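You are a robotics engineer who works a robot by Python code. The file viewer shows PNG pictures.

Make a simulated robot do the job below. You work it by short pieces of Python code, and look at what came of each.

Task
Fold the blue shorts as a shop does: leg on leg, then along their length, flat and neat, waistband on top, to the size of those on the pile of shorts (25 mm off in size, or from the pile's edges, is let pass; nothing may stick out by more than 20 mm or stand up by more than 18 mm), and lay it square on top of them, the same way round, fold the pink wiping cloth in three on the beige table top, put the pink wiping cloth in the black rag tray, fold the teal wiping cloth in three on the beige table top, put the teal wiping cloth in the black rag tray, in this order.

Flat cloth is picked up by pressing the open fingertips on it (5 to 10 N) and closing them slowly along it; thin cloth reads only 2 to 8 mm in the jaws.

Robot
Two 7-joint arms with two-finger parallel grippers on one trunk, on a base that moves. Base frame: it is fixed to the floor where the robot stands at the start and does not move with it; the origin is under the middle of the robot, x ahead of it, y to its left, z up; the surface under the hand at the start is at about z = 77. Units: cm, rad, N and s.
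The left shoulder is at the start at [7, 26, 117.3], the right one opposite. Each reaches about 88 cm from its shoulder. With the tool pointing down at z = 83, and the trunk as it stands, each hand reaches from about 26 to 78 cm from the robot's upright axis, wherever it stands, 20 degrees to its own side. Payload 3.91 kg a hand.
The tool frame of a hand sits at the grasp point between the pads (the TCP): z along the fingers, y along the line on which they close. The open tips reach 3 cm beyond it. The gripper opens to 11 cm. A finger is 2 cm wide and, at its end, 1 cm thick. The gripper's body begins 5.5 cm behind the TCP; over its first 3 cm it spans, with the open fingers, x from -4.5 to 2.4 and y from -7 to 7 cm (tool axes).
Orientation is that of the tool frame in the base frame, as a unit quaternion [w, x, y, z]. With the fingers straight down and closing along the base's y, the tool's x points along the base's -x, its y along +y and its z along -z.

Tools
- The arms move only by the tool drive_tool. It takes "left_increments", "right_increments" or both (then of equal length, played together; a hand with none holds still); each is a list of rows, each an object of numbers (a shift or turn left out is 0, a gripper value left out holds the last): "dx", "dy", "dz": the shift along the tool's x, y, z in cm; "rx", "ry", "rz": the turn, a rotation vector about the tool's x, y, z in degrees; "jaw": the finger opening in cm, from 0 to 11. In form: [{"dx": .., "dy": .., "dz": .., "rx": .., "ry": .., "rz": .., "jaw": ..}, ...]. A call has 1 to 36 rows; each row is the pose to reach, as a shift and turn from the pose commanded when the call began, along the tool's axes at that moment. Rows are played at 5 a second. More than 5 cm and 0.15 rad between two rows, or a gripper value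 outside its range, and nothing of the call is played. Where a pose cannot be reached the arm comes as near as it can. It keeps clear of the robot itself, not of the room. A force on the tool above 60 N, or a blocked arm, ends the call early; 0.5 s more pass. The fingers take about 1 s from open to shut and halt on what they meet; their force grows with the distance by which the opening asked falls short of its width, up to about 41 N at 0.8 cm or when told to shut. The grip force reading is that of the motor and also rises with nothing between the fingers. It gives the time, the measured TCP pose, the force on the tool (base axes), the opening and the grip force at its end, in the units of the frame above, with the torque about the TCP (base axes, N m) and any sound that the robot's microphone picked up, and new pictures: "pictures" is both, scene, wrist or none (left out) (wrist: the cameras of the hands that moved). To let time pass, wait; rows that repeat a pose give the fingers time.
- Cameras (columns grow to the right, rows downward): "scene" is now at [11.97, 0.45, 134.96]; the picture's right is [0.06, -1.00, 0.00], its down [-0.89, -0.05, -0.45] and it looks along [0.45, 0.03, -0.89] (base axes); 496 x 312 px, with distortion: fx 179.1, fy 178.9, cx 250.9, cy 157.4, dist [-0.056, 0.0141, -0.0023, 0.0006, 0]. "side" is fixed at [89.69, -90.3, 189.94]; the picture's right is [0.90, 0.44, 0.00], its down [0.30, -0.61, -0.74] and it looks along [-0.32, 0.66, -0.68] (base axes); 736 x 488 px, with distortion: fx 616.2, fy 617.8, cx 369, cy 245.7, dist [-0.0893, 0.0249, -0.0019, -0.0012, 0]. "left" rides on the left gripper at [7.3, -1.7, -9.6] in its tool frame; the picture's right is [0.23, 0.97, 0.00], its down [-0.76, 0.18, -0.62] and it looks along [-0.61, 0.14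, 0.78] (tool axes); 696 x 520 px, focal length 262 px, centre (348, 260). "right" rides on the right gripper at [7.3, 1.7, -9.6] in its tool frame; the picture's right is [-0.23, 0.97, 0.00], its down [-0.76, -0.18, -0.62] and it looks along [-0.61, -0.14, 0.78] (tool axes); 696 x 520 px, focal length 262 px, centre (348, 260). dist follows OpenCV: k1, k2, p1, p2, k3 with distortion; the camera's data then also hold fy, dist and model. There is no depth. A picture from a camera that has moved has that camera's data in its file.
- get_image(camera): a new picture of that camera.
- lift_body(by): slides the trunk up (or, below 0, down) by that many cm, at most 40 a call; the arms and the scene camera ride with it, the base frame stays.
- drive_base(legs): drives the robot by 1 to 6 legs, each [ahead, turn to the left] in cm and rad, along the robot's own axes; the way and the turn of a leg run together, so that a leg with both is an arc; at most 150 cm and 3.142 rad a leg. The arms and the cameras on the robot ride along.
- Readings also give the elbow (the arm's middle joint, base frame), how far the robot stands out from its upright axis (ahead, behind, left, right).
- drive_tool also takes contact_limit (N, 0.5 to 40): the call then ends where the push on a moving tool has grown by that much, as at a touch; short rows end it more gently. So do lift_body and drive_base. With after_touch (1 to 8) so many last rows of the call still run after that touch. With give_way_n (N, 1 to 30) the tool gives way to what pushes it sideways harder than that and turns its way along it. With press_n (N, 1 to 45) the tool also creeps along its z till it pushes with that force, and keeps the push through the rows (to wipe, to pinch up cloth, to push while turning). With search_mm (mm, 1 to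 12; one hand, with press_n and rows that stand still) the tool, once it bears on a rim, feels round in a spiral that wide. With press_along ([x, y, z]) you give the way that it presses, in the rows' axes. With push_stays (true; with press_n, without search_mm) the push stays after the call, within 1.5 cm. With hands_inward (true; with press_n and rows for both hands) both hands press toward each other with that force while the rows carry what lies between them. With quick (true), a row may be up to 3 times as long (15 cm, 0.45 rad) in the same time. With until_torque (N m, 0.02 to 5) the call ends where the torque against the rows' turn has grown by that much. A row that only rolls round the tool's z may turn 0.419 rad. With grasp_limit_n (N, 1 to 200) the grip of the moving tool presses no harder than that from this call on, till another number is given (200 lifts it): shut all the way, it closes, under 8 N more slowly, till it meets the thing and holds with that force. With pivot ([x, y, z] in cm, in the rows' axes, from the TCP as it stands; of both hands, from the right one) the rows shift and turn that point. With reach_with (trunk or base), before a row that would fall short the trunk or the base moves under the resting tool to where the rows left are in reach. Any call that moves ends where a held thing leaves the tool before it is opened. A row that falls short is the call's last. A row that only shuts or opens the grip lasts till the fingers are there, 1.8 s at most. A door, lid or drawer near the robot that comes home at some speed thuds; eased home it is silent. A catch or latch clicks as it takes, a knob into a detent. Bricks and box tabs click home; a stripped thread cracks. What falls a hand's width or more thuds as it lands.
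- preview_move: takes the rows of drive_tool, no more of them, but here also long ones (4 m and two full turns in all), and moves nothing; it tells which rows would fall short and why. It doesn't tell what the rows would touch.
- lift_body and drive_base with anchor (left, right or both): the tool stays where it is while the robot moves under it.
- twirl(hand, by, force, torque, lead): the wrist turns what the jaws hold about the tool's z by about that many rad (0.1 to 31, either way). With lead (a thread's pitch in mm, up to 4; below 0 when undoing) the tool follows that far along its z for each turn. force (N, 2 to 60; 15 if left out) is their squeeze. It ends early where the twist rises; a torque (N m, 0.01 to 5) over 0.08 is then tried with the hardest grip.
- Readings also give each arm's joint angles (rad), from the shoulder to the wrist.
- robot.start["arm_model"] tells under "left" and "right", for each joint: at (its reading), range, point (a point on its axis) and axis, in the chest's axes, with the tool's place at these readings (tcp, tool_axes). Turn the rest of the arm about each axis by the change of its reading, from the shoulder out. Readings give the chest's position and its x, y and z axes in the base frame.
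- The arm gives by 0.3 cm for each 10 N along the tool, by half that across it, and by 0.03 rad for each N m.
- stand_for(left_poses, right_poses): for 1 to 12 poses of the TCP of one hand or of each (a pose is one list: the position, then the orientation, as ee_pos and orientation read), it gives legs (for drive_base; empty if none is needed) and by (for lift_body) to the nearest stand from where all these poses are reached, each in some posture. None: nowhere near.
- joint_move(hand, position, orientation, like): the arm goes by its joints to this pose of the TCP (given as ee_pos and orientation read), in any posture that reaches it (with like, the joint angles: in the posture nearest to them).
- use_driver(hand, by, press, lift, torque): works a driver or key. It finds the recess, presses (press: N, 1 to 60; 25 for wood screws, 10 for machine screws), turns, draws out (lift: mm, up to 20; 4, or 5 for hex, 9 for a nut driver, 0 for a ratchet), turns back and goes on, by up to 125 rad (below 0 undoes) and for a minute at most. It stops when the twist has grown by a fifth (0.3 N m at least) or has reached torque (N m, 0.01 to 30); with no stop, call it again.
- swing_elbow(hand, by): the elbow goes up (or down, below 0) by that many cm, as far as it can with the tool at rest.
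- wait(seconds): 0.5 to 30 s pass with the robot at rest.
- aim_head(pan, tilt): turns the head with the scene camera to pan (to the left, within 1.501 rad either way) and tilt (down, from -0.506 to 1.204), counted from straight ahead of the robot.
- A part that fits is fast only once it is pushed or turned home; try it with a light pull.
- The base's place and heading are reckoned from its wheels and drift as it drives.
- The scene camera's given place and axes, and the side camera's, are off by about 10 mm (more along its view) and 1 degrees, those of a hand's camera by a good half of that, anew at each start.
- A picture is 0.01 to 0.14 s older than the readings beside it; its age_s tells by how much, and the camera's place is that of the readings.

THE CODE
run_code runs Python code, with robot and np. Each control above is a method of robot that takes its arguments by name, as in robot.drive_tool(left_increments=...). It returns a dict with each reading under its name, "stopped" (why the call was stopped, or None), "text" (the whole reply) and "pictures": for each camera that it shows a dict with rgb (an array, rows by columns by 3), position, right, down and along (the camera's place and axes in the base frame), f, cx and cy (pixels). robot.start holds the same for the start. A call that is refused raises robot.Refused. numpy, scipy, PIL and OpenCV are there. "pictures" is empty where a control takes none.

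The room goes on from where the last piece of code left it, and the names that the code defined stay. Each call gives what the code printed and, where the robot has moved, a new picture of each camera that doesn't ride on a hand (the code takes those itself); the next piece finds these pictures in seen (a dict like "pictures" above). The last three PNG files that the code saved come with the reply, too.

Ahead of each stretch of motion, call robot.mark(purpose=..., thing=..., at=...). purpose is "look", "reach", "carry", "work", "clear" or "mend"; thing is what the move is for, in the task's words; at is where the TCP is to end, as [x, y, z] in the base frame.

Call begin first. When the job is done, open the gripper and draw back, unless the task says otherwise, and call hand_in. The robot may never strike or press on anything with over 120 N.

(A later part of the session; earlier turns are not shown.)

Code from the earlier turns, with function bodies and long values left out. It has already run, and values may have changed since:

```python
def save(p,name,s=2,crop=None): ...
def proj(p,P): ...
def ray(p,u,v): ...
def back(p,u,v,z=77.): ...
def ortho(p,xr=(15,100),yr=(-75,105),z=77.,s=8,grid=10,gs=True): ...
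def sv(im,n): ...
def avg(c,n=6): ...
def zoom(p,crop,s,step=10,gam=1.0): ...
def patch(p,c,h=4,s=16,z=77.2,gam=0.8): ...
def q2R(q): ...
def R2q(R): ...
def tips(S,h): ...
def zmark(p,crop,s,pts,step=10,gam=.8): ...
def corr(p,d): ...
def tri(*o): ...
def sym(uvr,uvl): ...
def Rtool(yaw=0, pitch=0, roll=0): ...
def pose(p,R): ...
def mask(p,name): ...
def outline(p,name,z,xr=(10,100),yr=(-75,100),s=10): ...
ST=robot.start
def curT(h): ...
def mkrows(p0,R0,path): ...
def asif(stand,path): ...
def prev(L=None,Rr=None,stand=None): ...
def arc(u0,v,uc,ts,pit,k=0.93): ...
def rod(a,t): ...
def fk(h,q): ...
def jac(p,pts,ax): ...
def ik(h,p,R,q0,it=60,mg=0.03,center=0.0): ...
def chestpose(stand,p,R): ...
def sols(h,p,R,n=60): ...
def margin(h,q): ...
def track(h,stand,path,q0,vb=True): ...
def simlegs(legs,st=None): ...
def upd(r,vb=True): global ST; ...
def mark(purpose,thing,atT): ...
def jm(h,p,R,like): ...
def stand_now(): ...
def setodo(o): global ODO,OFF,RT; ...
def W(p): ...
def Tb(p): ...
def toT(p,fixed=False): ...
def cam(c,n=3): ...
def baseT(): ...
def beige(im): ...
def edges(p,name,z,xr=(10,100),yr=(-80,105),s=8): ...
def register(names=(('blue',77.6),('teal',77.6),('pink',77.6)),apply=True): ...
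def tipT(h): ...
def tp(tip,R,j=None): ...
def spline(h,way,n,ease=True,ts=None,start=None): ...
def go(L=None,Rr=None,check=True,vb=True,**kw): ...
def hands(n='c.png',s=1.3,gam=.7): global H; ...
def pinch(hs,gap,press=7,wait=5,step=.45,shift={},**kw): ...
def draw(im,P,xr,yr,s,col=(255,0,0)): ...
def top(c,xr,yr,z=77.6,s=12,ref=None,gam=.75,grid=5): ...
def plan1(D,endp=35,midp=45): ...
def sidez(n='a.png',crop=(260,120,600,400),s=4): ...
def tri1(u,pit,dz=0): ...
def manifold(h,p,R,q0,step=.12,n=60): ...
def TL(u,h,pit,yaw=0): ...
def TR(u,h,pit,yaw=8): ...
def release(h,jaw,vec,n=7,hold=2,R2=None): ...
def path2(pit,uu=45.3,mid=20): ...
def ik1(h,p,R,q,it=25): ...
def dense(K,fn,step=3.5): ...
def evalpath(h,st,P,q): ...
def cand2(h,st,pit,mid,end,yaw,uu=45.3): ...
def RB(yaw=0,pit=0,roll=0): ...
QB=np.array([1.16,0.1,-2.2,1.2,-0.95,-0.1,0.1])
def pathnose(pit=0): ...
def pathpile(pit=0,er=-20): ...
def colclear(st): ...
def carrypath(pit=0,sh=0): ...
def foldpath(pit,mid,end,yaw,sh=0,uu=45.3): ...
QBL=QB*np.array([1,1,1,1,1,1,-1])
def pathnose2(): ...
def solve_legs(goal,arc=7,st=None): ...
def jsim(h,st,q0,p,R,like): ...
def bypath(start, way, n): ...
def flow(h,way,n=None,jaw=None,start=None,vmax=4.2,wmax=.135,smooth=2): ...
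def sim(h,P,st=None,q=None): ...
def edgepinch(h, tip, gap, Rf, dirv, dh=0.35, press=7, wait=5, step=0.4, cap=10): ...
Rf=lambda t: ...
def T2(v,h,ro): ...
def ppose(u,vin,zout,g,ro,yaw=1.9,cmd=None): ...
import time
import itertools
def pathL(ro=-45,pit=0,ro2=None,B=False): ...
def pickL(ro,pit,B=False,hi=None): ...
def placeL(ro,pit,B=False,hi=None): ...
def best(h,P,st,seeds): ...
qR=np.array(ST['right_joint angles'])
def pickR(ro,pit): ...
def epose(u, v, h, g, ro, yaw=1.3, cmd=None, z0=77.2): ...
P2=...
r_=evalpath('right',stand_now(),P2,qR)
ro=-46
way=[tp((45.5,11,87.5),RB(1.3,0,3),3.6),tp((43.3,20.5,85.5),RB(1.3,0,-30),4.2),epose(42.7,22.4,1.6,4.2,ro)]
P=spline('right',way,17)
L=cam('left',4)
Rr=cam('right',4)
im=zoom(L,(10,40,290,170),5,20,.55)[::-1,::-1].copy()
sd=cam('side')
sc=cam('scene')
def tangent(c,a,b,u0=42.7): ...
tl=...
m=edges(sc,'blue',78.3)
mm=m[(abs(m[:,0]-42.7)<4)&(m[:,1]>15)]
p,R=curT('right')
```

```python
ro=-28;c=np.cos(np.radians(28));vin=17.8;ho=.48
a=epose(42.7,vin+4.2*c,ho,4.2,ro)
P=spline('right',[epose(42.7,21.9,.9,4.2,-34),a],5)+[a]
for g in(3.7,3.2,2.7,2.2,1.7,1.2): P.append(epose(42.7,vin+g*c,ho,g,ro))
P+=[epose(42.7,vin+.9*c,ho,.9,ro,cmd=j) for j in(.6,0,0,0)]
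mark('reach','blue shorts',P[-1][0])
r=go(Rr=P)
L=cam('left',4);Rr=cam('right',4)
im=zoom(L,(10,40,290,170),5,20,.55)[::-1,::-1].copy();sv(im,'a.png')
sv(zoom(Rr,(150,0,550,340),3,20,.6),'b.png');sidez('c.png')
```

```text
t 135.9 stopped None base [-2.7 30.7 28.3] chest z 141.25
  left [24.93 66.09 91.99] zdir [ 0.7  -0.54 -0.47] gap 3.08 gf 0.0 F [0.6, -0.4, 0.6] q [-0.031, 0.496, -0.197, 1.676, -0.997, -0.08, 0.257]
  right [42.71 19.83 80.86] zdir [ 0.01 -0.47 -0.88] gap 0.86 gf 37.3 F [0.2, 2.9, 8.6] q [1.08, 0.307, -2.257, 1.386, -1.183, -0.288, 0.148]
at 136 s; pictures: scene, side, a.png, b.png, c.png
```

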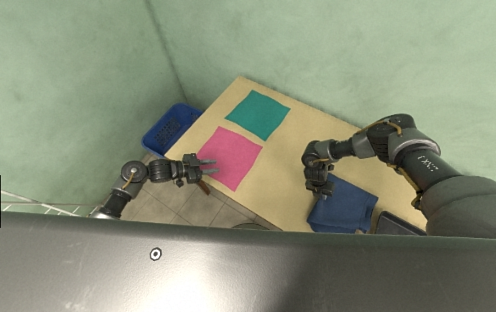

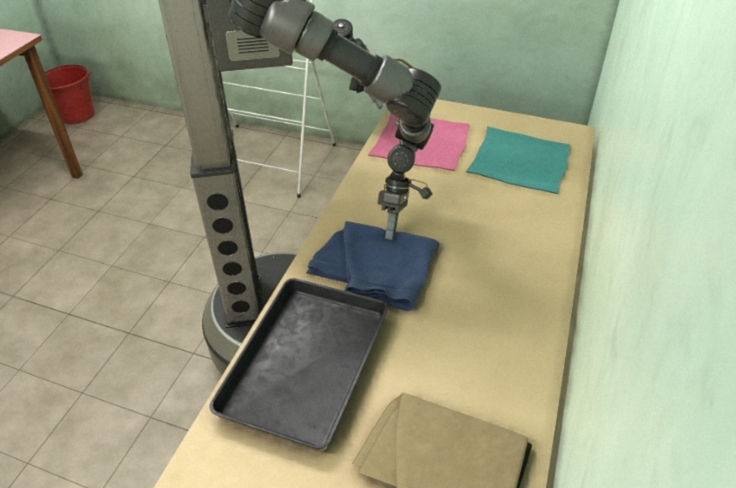

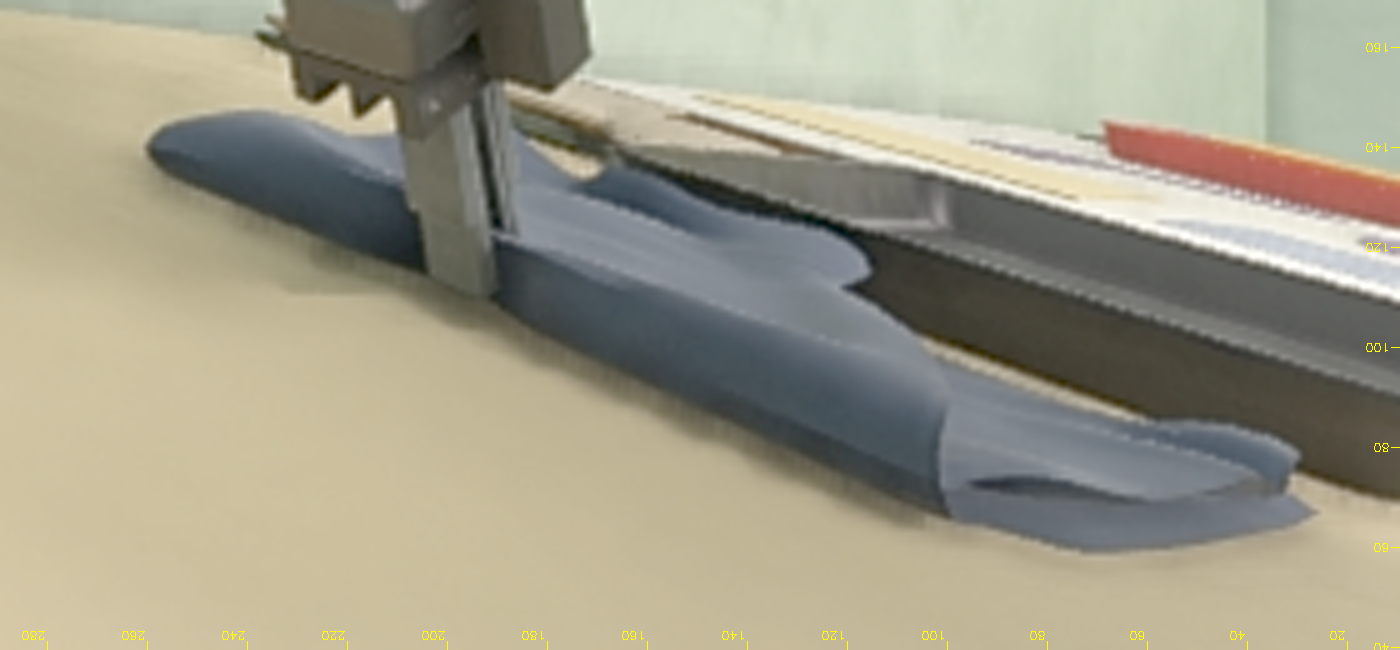

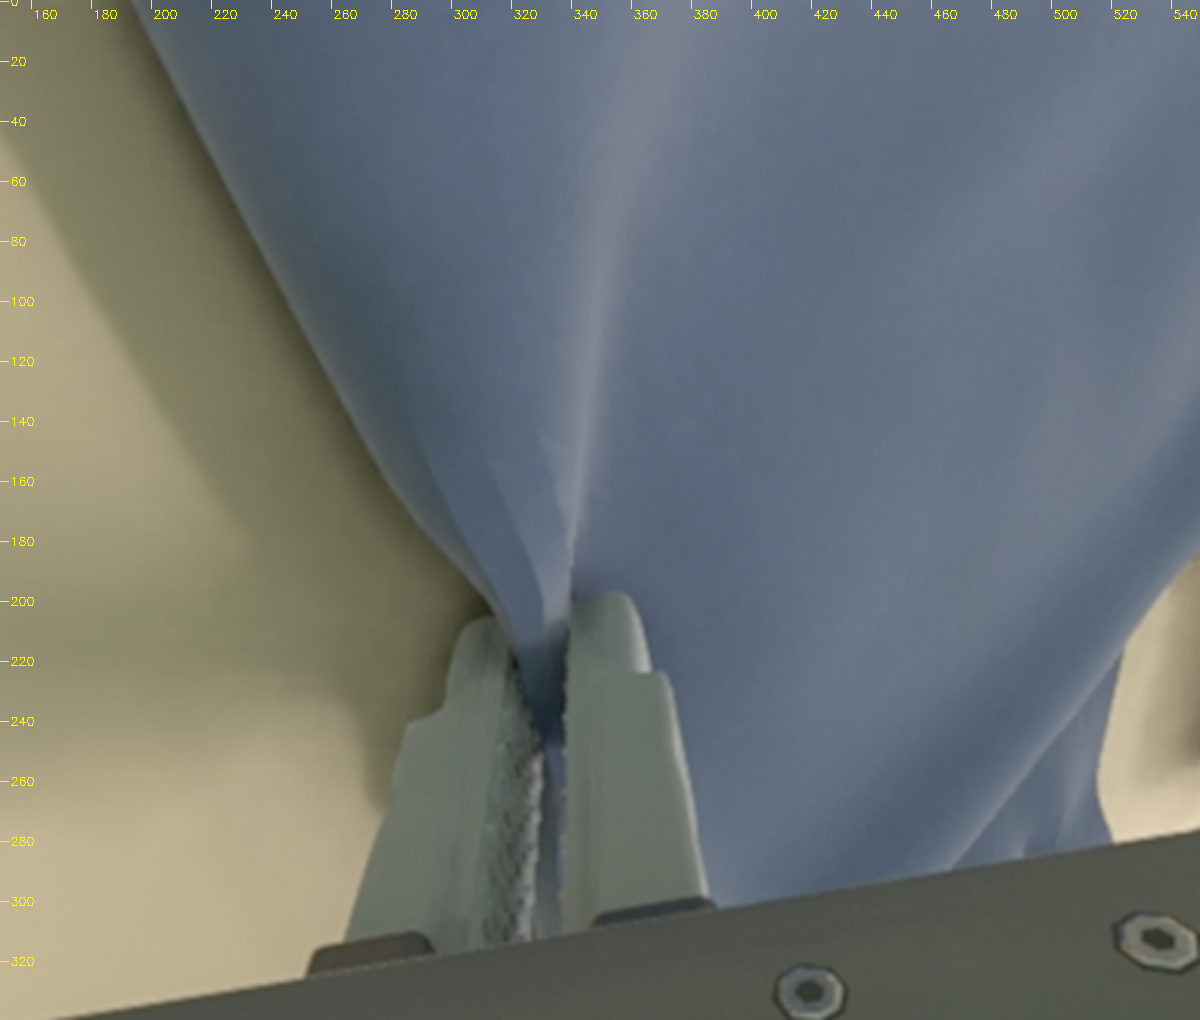

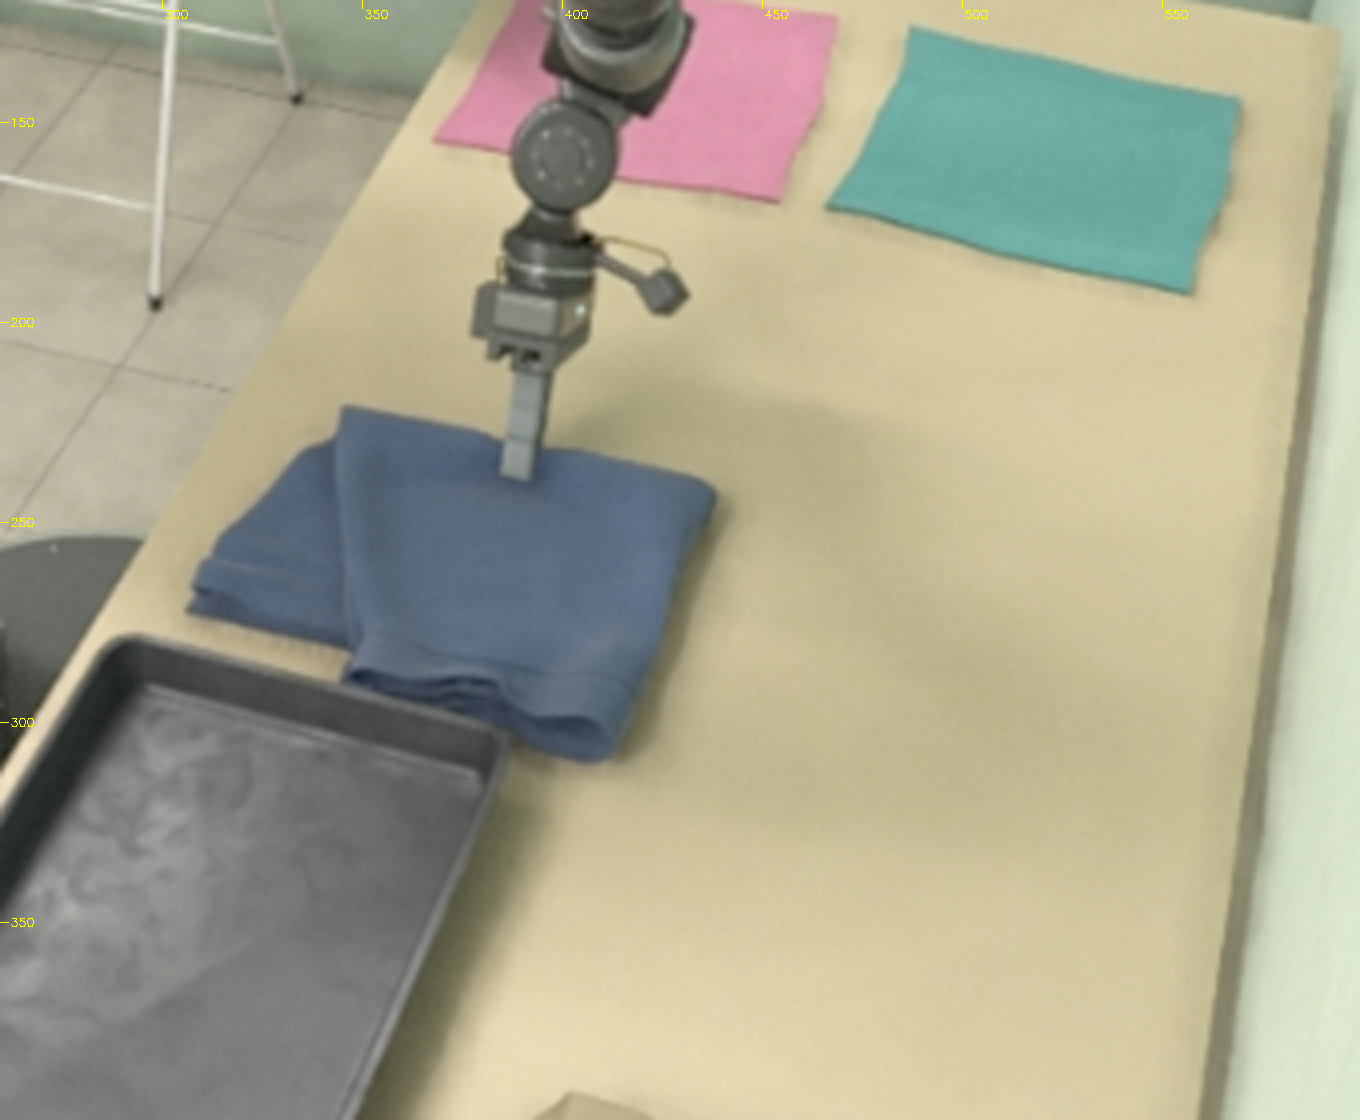

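```python
way=[tp((42.8,17.6,82),RB(1.3,0,-27),0),tp((43.3,14.5,92),RB(1.3,0,-20),0),tp((46,7,109),RB(1.3,0,-10),0)]
P=spline('right',way,14)
sim('right',P)
mark('carry','blue shorts',way[-1][0])
r=go(Rr=P)
hands('a.png');sidez('c.png')
```

```text
right rows 14 margin 0.03 jump 0.12 end [ 1.92  1.14 -2.19  2.4  -1.44 -0.1   0.11]
t 139.2 stopped None base [-2.7 30.7 28.3] chest z 141.26
  left [24.98 65.99 92.03] zdir [ 0.7  -0.54 -0.47] gap 3.08 gf 0.0 F [0.3, -0.3, 0.4] q [-0.031, 0.496, -0.197, 1.676, -0.997, -0.08, 0.258]
  right [ 46.05   7.29 111.73] zdir [ 0.   -0.17 -0.99] gap 0.74 gf 41.0 F [-0.2, -0.4, -2.3] q [1.923, 1.145, -2.21, 2.382, -1.422, -0.108, 0.093]
at 142 s; pictures: scene, side, a.png, c.png
```

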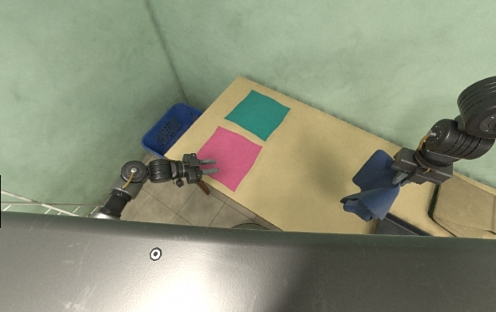

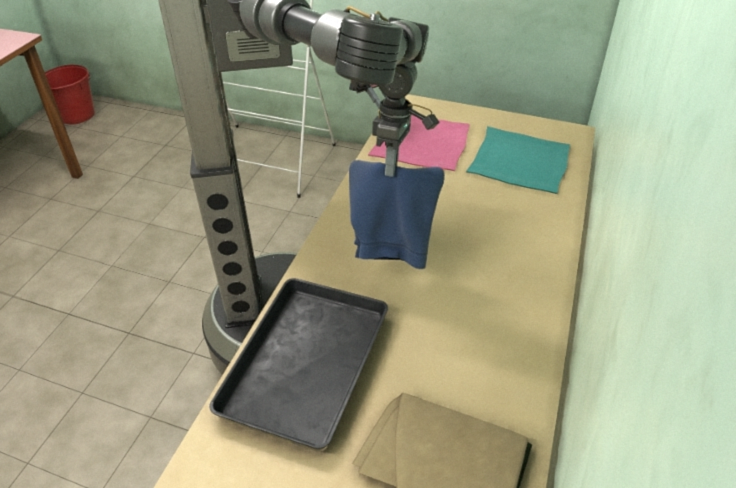

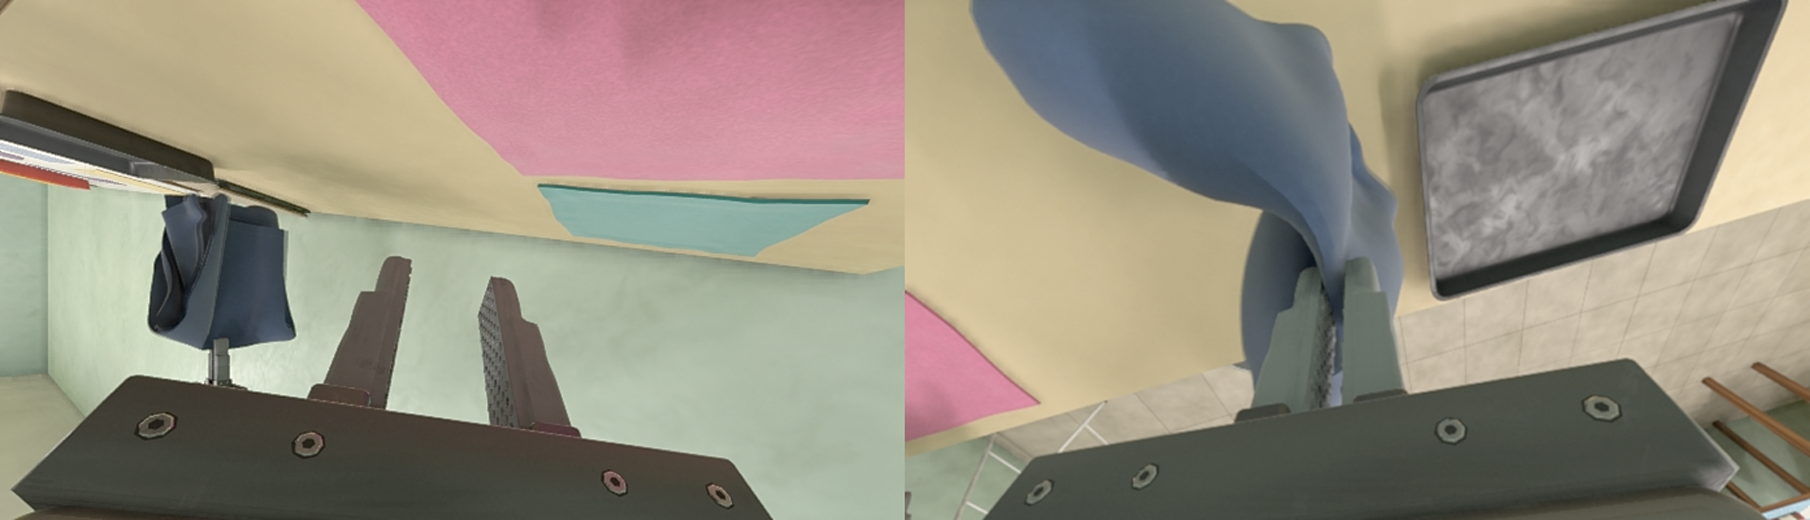

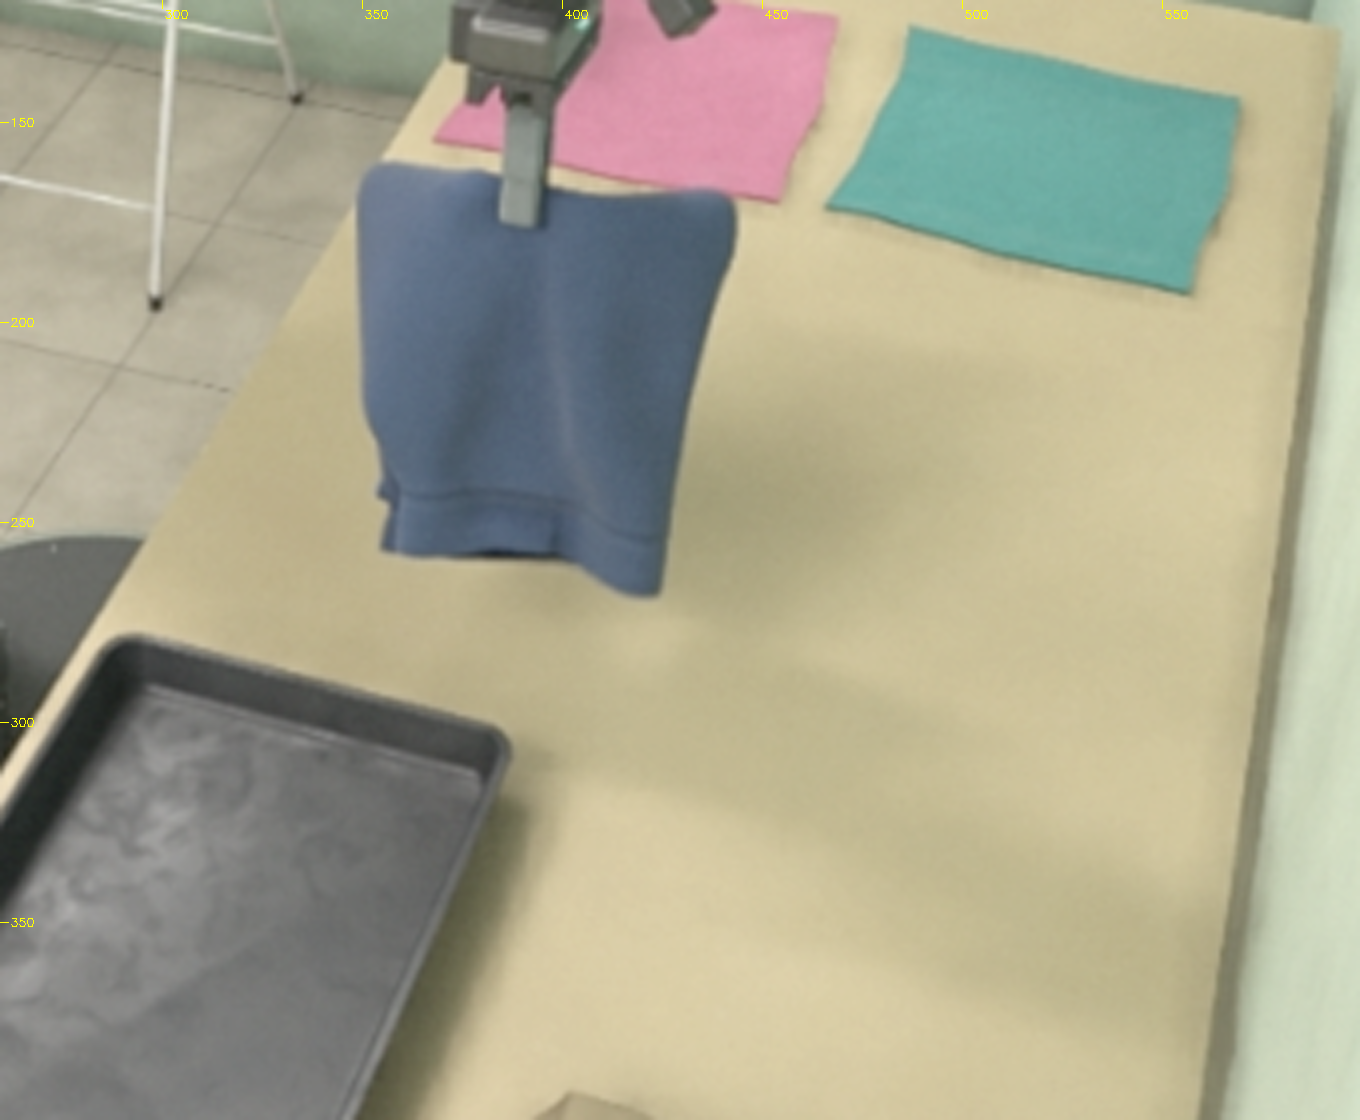

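```python
L=cam('left',6);sc=cam('scene',6);sd=cam('side',4);Rr=cam('right',4)
im=zoom(L,(90,120,260,290),6,20,.5)[::-1,::-1].copy();sv(im,'a.png')
sv(zoom(sc,(320,130,440,240),9,10,.6),'b.png');sv(zoom(Rr,(0,0,696,520),2,50,.6),'c.png')
```

```text
at 143 s; pictures: a.png, b.png, c.png
```

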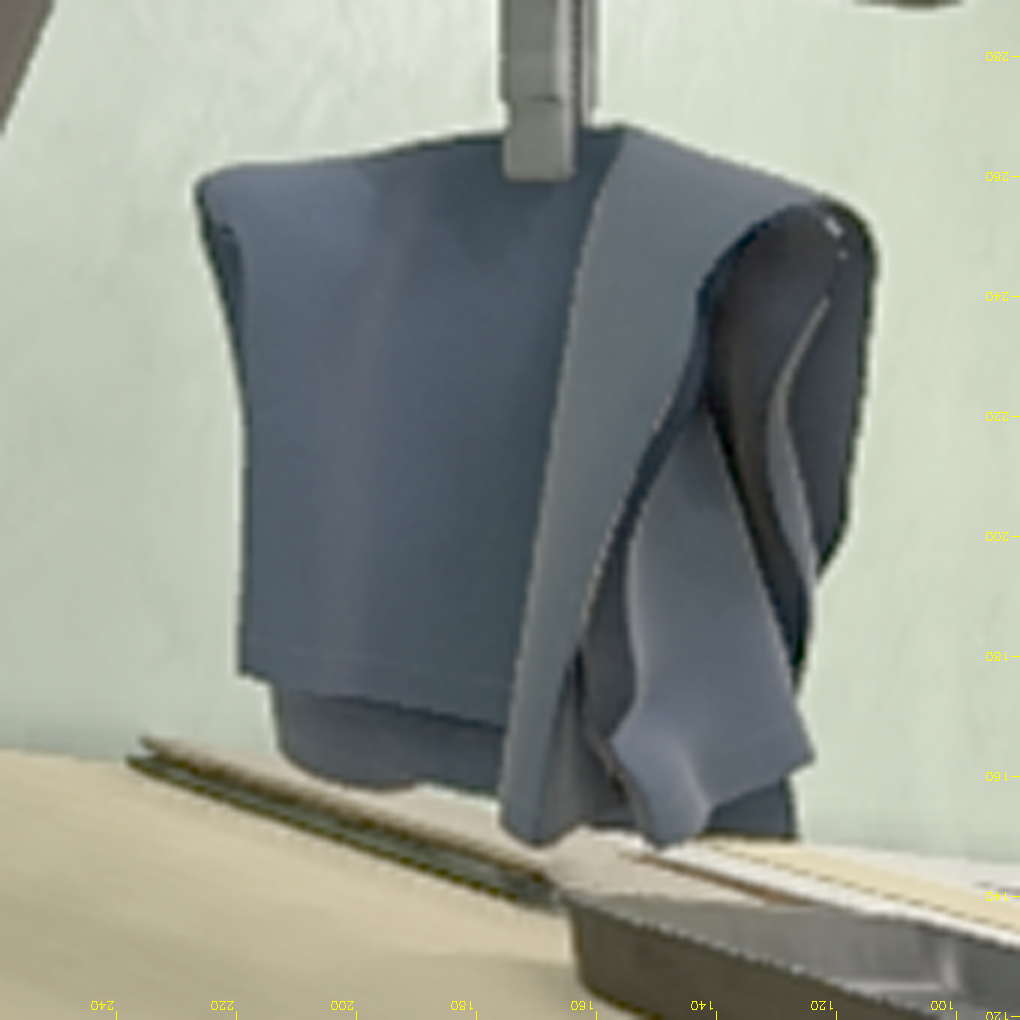

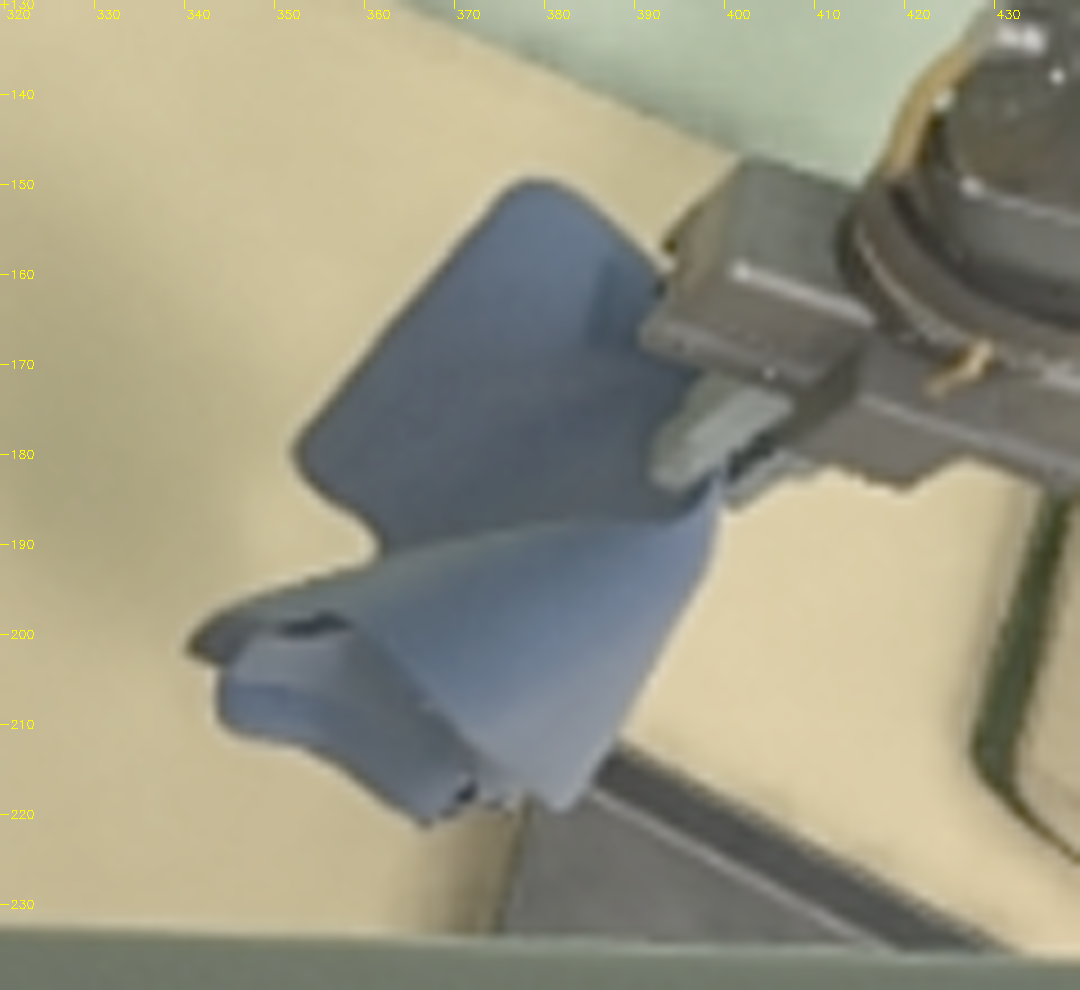

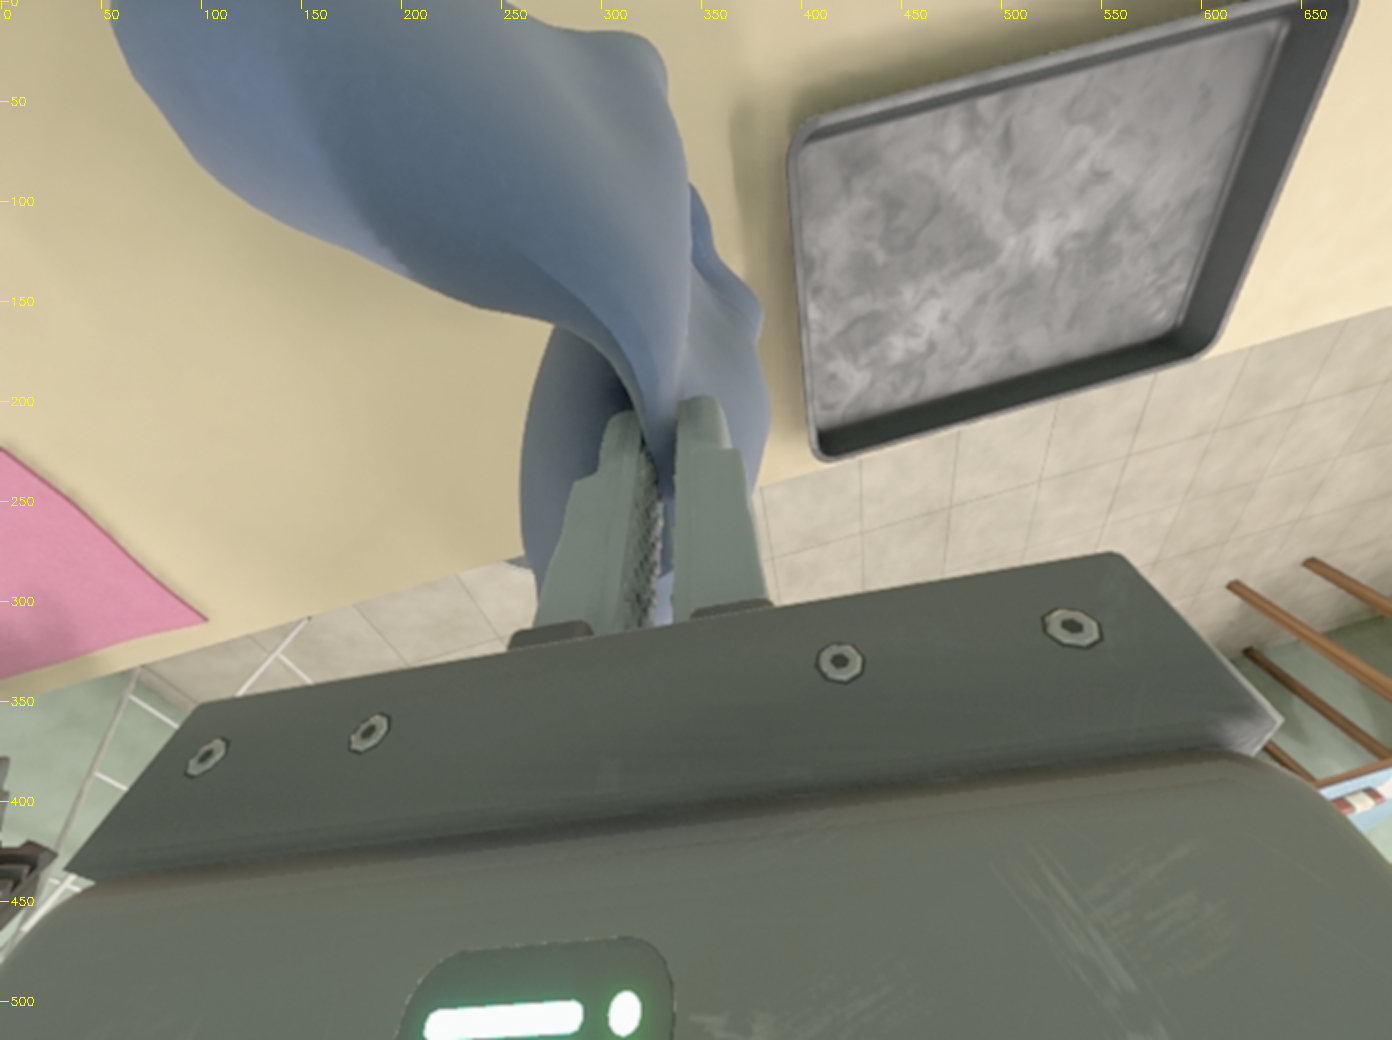

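```python
qR=np.array(ST['right_joint angles']);qL=np.array(ST['left_joint angles'])
KL=[(73,-53,107),(73,-54,103),(73.7,-43,93),(74.4,-31.5,81.5)]
def PR(ro0,ro1): return dense([k+(r,) for k,r in zip(KL,(ro0,ro0,(ro0+ro1)/2,ro1))],lambda k:tp(k[:3],RB(-4,0,k[3])),step=7)
def PL(pit,ro,B): return dense([(k[0]-11.5,k[1]+.8,k[2]) for k in KL],lambda k:tp(k[:3],(RB if B else Rtool)(-4,pit,ro)),step=7)
out=[];t0=time.time()
for u,v,a,lf in itertools.product((13,19),(-38,-30,-22),(-20,-8,4),(10,18,25)):
    st=(u,v,a,lf)
    if colclear(st)>17: continue
    bR=max([(b[0],ro) for ro in((0,-10),(10,5)) for b in [best('right',PR(*ro),st,[QB])] if b],default=None)
    if bR is None: continue
    l=[(float(b[0]),B,pit,ro) for B in(False,True) for pit in(20,45) for ro in(-20,-45) for b in [best('left',PL(pit,ro,B),st,[QBL] if B else [qL])] if b]
    print(st,bR,sorted(l,reverse=True)[:5])
print(time.time()-t0)
```

```text
(13, -38, 4, 10) (np.float64(0.09), (10, 5)) [(0.47, True, 20, -45), (0.19, True, 20, -20), (0.1, False, 45, -45), (0.03, True, 45, -20), (0.03, True, 45, -45)]
(13, -30, 4, 10) (np.float64(0.28), (10, 5)) [(0.26, True, 20, -45), (0.13, False, 45, -45), (0.11, False, 20, -45), (0.03, True, 45, -45)]
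(13, -30, 4, 18) (np.float64(0.26), (10, 5)) [(0.25, True, 20, -45), (0.03, True, 45, -20), (0.03, True, 45, -45), (0.03, False, 45, -20), (0.03, False, 45, -45)]
(13, -22, -8, 10) (np.float64(0.17), (10, 5)) [(0.28, True, 20, -45), (0.1, False, 20, -45), (0.03, False, 45, -45)]
(13, -22, 4, 10) (np.float64(0.26), (10, 5)) [(0.04, True, 20, -45), (0.03, False, 20, -45)]
(13, -22, 4, 18) (np.float64(0.37), (10, 5)) [(0.03, True, 45, -45), (0.03, True, 20, -45), (0.03, False, 45, -45), (0.03, False, 20, -45)]
(13, -22, 4, 25) (np.float64(0.23), (10, 5)) [(0.03, True, 20, -45), (0.03, False, 45, -45), (0.03, False, 20, -45)]
(19, -38, 4, 10) (np.float64(0.25), (10, 5)) [(0.43, True, 20, -45), (0.15, True, 20, -20)]
(19, -38, 4, 18) (np.float64(0.16), (10, 5)) [(0.46, True, 20, -45), (0.13, True, 20, -20), (0.07, False, 20, -45), (0.03, False, 45, -20), (0.03, False, 45, -45)]
(19, -30, -8, 10) (np.float64(0.14), (10, 5)) [(0.39, True, 20, -45), (0.14, True, 20, -20)]
(19, -30, -8, 18) (np.float64(0.03), (10, 5)) [(0.4, True, 20, -45), (0.13, True, 20, -20), (0.03, False, 45, -45)]
(19, -30, 4, 10) (np.float64(0.27), (10, 5)) [(0.23, True, 20, -45), (0.03, False, 45, -45)]
(19, -30, 4, 18) (np.float64(0.4), (10, 5)) [(0.24, True, 20, -45), (0.09, False, 20, -45), (0.03, True, 45, -20), (0.03, False, 45, -20), (0.03, False, 45, -45)]
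(19, -30, 4, 25) (np.float64(0.31), (10, 5)) [(0.24, True, 20, -45), (0.03, True, 45, -20), (0.03, False, 45, -20), (0.03, False, 45, -45), (0.03, False, 20, -45)]
(19, -22, -8, 10) (np.float64(0.31), (10, 5)) [(0.22, True, 20, -45), (0.03, False, 45, -45)]
(19, -22, -8, 18) (np.float64(0.27), (10, 5)) [(0.23, True, 20, -45), (0.03, True, 45, -20), (0.03, False, 45, -20), (0.03, False, 45, -45), (0.03, False, 20, -45)]
(19, -22, -8, 25) (np.float64(0.12), (10, 5)) [(0.17, True, 20, -45), (0.04, False, 20, -45), (0.03, True, 45, -20), (0.03, True, 45, -45), (0.03, False, 45, -20)]
(19, -22, 4, 10) (np.float64(0.24), (10, 5)) [(0.03, True, 20, -45)]
(19, -22, 4, 18) (np.float64(0.38), (10, 5)) [(0.03, True, 45, -45), (0.03, True, 20, -45), (0.03, False, 45, -45), (0.03, False, 20, -45)]
(19, -22, 4, 25) (np.float64(0.35), (10, 5)) [(0.03, True, 45, -45), (0.03, True, 20, -45), (0.03, False, 45, -45), (0.03, False, 20, -45)]
2.964087963104248
at 143 s; pictures: none, as the robot has not moved
```

```python
fl=lambda x,y:(260-x/6-.5,290-y/6-.5)
fs=lambda x,y:(320+x/9-.5,130+y/9-.5)
fd=lambda x,y:(260+x/4-.5,120+y/4-.5)
t=tipT('right');print('tip',t,'left cam',L['position'])
for n,o in dict(ridge=((L,fl(515,830)),(sc,fs(187,650))),farhem=((L,fl(240,670)),(sc,fs(295,455))),farnose=((L,fl(205,185)),(sc,fs(535,185)),(sd,fd(730,205))),
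   nearnose=((L,fl(830,203)),(sd,fd(365,180))),bandnear=((L,fl(795,835)),(sd,fd(383,549))),bandfar=((L,fl(290,765)),(sd,fd(660,595))),
   hemA=((L,fl(660,845)),(sc,fs(222,715))),hemB=((L,fl(815,757)),(sc,fs(425,828))),hemB2=((L,fl(815,757)),(sd,fd(378,495))),hemC=((L,fl(612,738)),(sc,fs(222,680)))).items():
    X,e=tri(*o);print(n,X,(X-t).round(1),e)
sv(zoom(cam('side',8),(335,150,455,280),9,10,.5),'a.png')
sv(zoom(cam('left',10),(110,135,190,265),9,10,.4)[::-1,::-1].copy(),'b.png')
```

```text
tip [ 46.05   6.77 108.77] left cam [14.88 72.22 90.11]
ridge [42.27 12.22 84.65] [ -3.8   5.4 -24.1] [0.26, 0.26]
farhem [52.7  11.73 87.58] [  6.6   5.  -21.2] [0.25, 0.25]
farnose [ 56.15  13.43 107.09] [10.1  6.7 -1.7] [0.24, 0.1, 0.3]
nearnose [ 35.74   9.79 106.61] [-10.3   3.   -2.2] [0.19, 0.19]
bandnear [39.26  0.82 86.16] [ -6.8  -6.  -22.6] [0.26, 0.26]
bandfar [55.67  4.17 84.12] [  9.6  -2.6 -24.7] [0.56, 0.56]
hemA [39.5   9.91 85.35] [ -6.6   3.1 -23.4] [0.13, 0.13]
hemB [38.07  1.96 88.94] [ -8.   -4.8 -19.8] [0.09, 0.09]
hemB2 [38.34  2.44 88.96] [ -7.7  -4.3 -19.8] [0.32, 0.32]
hemC [40.05 11.55 88.28] [ -6.    4.8 -20.5] [0.18, 0.18]
at 143 s; pictures: a.png, b.png
```

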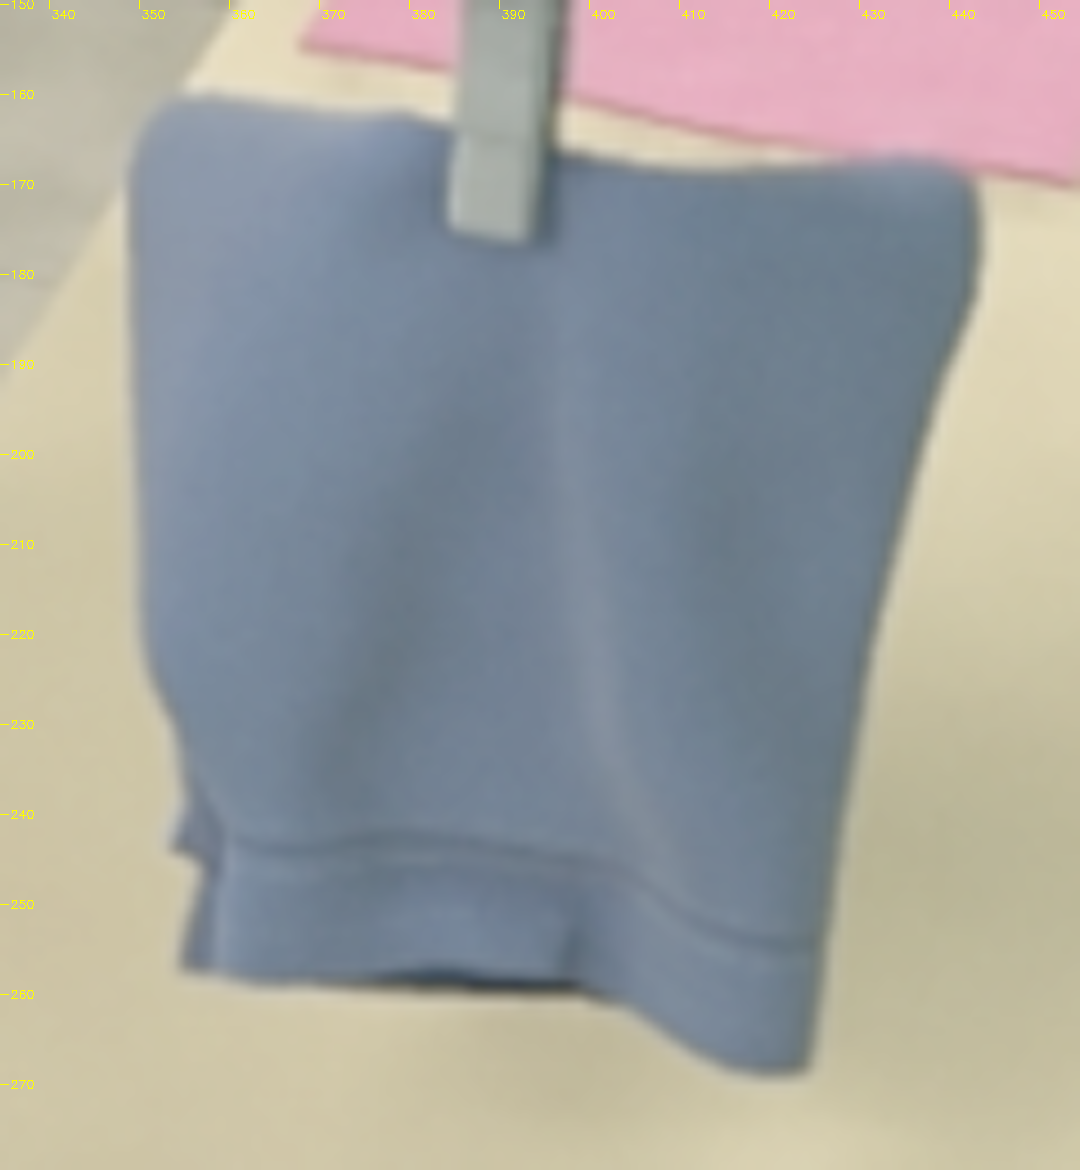

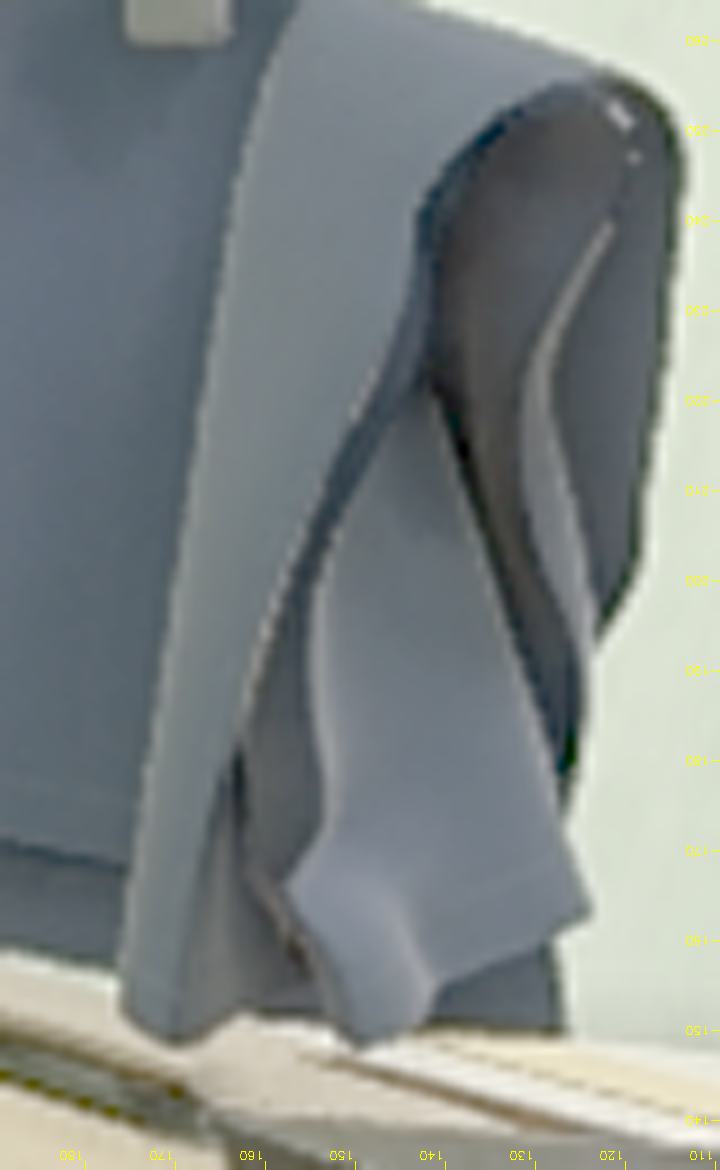

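```python
KL2=[(66,-30,109,0),(73,-53,107,0),(73,-54,102,5),(73.5,-46,96,30),(73.8,-40,91,50)]
def PL2(yw,pit,ro,B=False): return dense([(k[0]-11.5,k[1]+.8-5*np.sin(np.radians(k[3])),k[2]-5*np.cos(np.radians(k[3]))) for k in KL2],lambda k:tp(k[:3],(RB if B else Rtool)(yw,pit,ro)),step=8)
def PR2(ro0,ro1): return dense([(66,-30,109,ro0)]+[k+(r,) for k,r in zip(KL,(ro0,ro0,(ro0+ro1)/2,ro1))],lambda k:tp(k[:3],RB(-4,0,k[3])),step=8)
t0=time.time()
for u,v,a,lf in itertools.product((10,18),(-38,-30,-22),(-15,-5,5,15),(12,18,24)):
    st=(u,v,a,lf)
    if colclear(st)>17: continue
    bR=max([(float(b[0]),ro) for ro in((0,-10),(10,0)) for b in [best('right',PR2(*ro),st,[QB])] if b],default=None)
    if bR is None: continue
    l=[(float(b[0]),yw,pit,ro) for yw in(-10,-25,-40) for pit in(45,60,75) for ro in(-5,-25) for b in [best('left',PL2(yw,pit,ro),st,[qL])] if b]
    print(st,bR,sorted(l,reverse=True)[:5])
print(time.time()-t0)
```

```text
(10, -38, 15, 12) (0.23, (10, 0)) [(0.11, -10, 60, -25), (0.11, -25, 60, -25), (0.08, -40, 60, -25), (0.08, -40, 45, -5), (0.05, -40, 60, -5)]
(10, -30, 5, 12) (0.16, (10, 0)) [(0.09, -40, 60, -25), (0.07, -25, 45, -25), (0.05, -40, 45, -5), (0.05, -40, 45, -25), (0.03, -10, 60, -25)]
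(10, -30, 15, 12) (0.21, (10, 0)) [(0.04, -40, 60, -5), (0.03, -25, 75, -25), (0.03, -40, 75, -5), (0.03, -40, 75, -25), (0.03, -40, 60, -25)]
(10, -30, 15, 18) (0.33, (10, 0)) [(0.03, -25, 60, -25), (0.03, -25, 45, -25), (0.03, -40, 75, -5), (0.03, -40, 75, -25), (0.03, -40, 60, -5)]
(10, -30, 15, 24) (0.09, (10, 0)) [(0.03, -25, 60, -25), (0.03, -40, 75, -5), (0.03, -40, 75, -25), (0.03, -40, 60, -5), (0.03, -40, 60, -25)]
(10, -22, 5, 12) (0.26, (10, 0)) [(0.03, -40, 75, -5), (0.03, -40, 75, -25), (0.03, -40, 60, -25)]
(10, -22, 5, 18) (0.26, (10, 0)) [(0.03, -40, 75, -25), (0.03, -40, 60, -25)]
(10, -22, 15, 12) (0.17, (10, 0)) []
(10, -22, 15, 18) (0.3, (10, 0)) []
(10, -22, 15, 24) (0.33, (10, 0)) []
(18, -38, 5, 12) (0.16, (10, 0)) []
(18, -38, 5, 18) (0.05, (10, 0)) [(0.03, -10, 75, -5), (0.03, -10, 75, -25), (0.03, -25, 75, -5), (0.03, -25, 75, -25), (0.03, -40, 75, -5)]
(18, -38, 15, 12) (0.19, (10, 0)) [(0.03, -40, 75, -25), (0.03, -40, 60, -25), (0.03, -40, 45, -25)]
(18, -38, 15, 18) (0.28, (10, 0)) [(0.11, -40, 60, -25), (0.07, -10, 45, -5), (0.07, -40, 60, -5), (0.04, -40, 45, -25), (0.03, -10, 75, -5)]
(18, -38, 15, 24) (0.3, (10, 0)) [(0.11, -40, 60, -25), (0.07, -25, 45, -25), (0.03, -10, 75, -5), (0.03, -10, 75, -25), (0.03, -10, 60, -5)]
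(18, -30, -5, 12) (0.1, (10, 0)) []
(18, -30, 5, 12) (0.22, (10, 0)) []
(18, -30, 5, 18) (0.31, (10, 0)) [(0.07, -25, 45, -5), (0.05, -10, 45, -25), (0.04, -40, 45, -25), (0.03, -25, 75, -5), (0.03, -25, 75, -25)]
(18, -30, 5, 24) (0.24, (10, 0)) [(0.05, -40, 45, -25), (0.03, -10, 60, -25), (0.03, -10, 45, -25), (0.03, -25, 75, -5), (0.03, -25, 75, -25)]
(18, -30, 15, 12) (0.15, (10, 0)) [(0.05, -40, 45, -25), (0.03, -25, 75, -25), (0.03, -25, 60, -25), (0.03, -40, 75, -5), (0.03, -40, 75, -25)]
(18, -30, 15, 18) (0.27, (10, 0)) [(0.05, -25, 45, -25), (0.04, -40, 45, -25), (0.03, -10, 45, -25), (0.03, -25, 75, -25), (0.03, -40, 75, -5)]
(18, -30, 15, 24) (0.37, (10, 0)) [(0.07, -25, 45, -25), (0.03, -25, 75, -25), (0.03, -25, 60, -25), (0.03, -40, 75, -5), (0.03, -40, 75, -25)]
(18, -22, -5, 12) (0.26, (10, 0)) [(0.03, -10, 45, -25), (0.03, -40, 75, -5), (0.03, -40, 75, -25)]
(18, -22, -5, 18) (0.26, (10, 0)) [(0.09, -25, 45, -25), (0.03, -10, 45, -25), (0.03, -25, 60, -25), (0.03, -40, 75, -5), (0.03, -40, 75, -25)]
(18, -22, -5, 24) (0.12, (10, 0)) [(0.13, -40, 45, -25), (0.03, -25, 60, -25), (0.03, -25, 45, -25), (0.03, -40, 75, -5), (0.03, -40, 75, -25)]
(18, -22, 5, 12) (0.2, (10, 0)) [(0.05, -40, 45, -25), (0.03, -40, 75, -5), (0.03, -40, 75, -25), (0.03, -40, 60, -5)]
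(18, -22, 5, 18) (0.31, (10, 0)) [(0.03, -40, 75, -5), (0.03, -40, 75, -25), (0.03, -40, 60, -25), (0.03, -40, 45, -25)]
(18, -22, 5, 24) (0.39, (10, 0)) [(0.03, -40, 75, -25), (0.03, -40, 60, -25), (0.03, -40, 45, -25)]
(18, -22, 15, 12) (0.09, (10, 0)) []
(18, -22, 15, 18) (0.22, (10, 0)) []
(18, -22, 15, 24) (0.34, (10, 0)) []
8.111225605010986
at 143 s; pictures: none, as the robot has not moved
```

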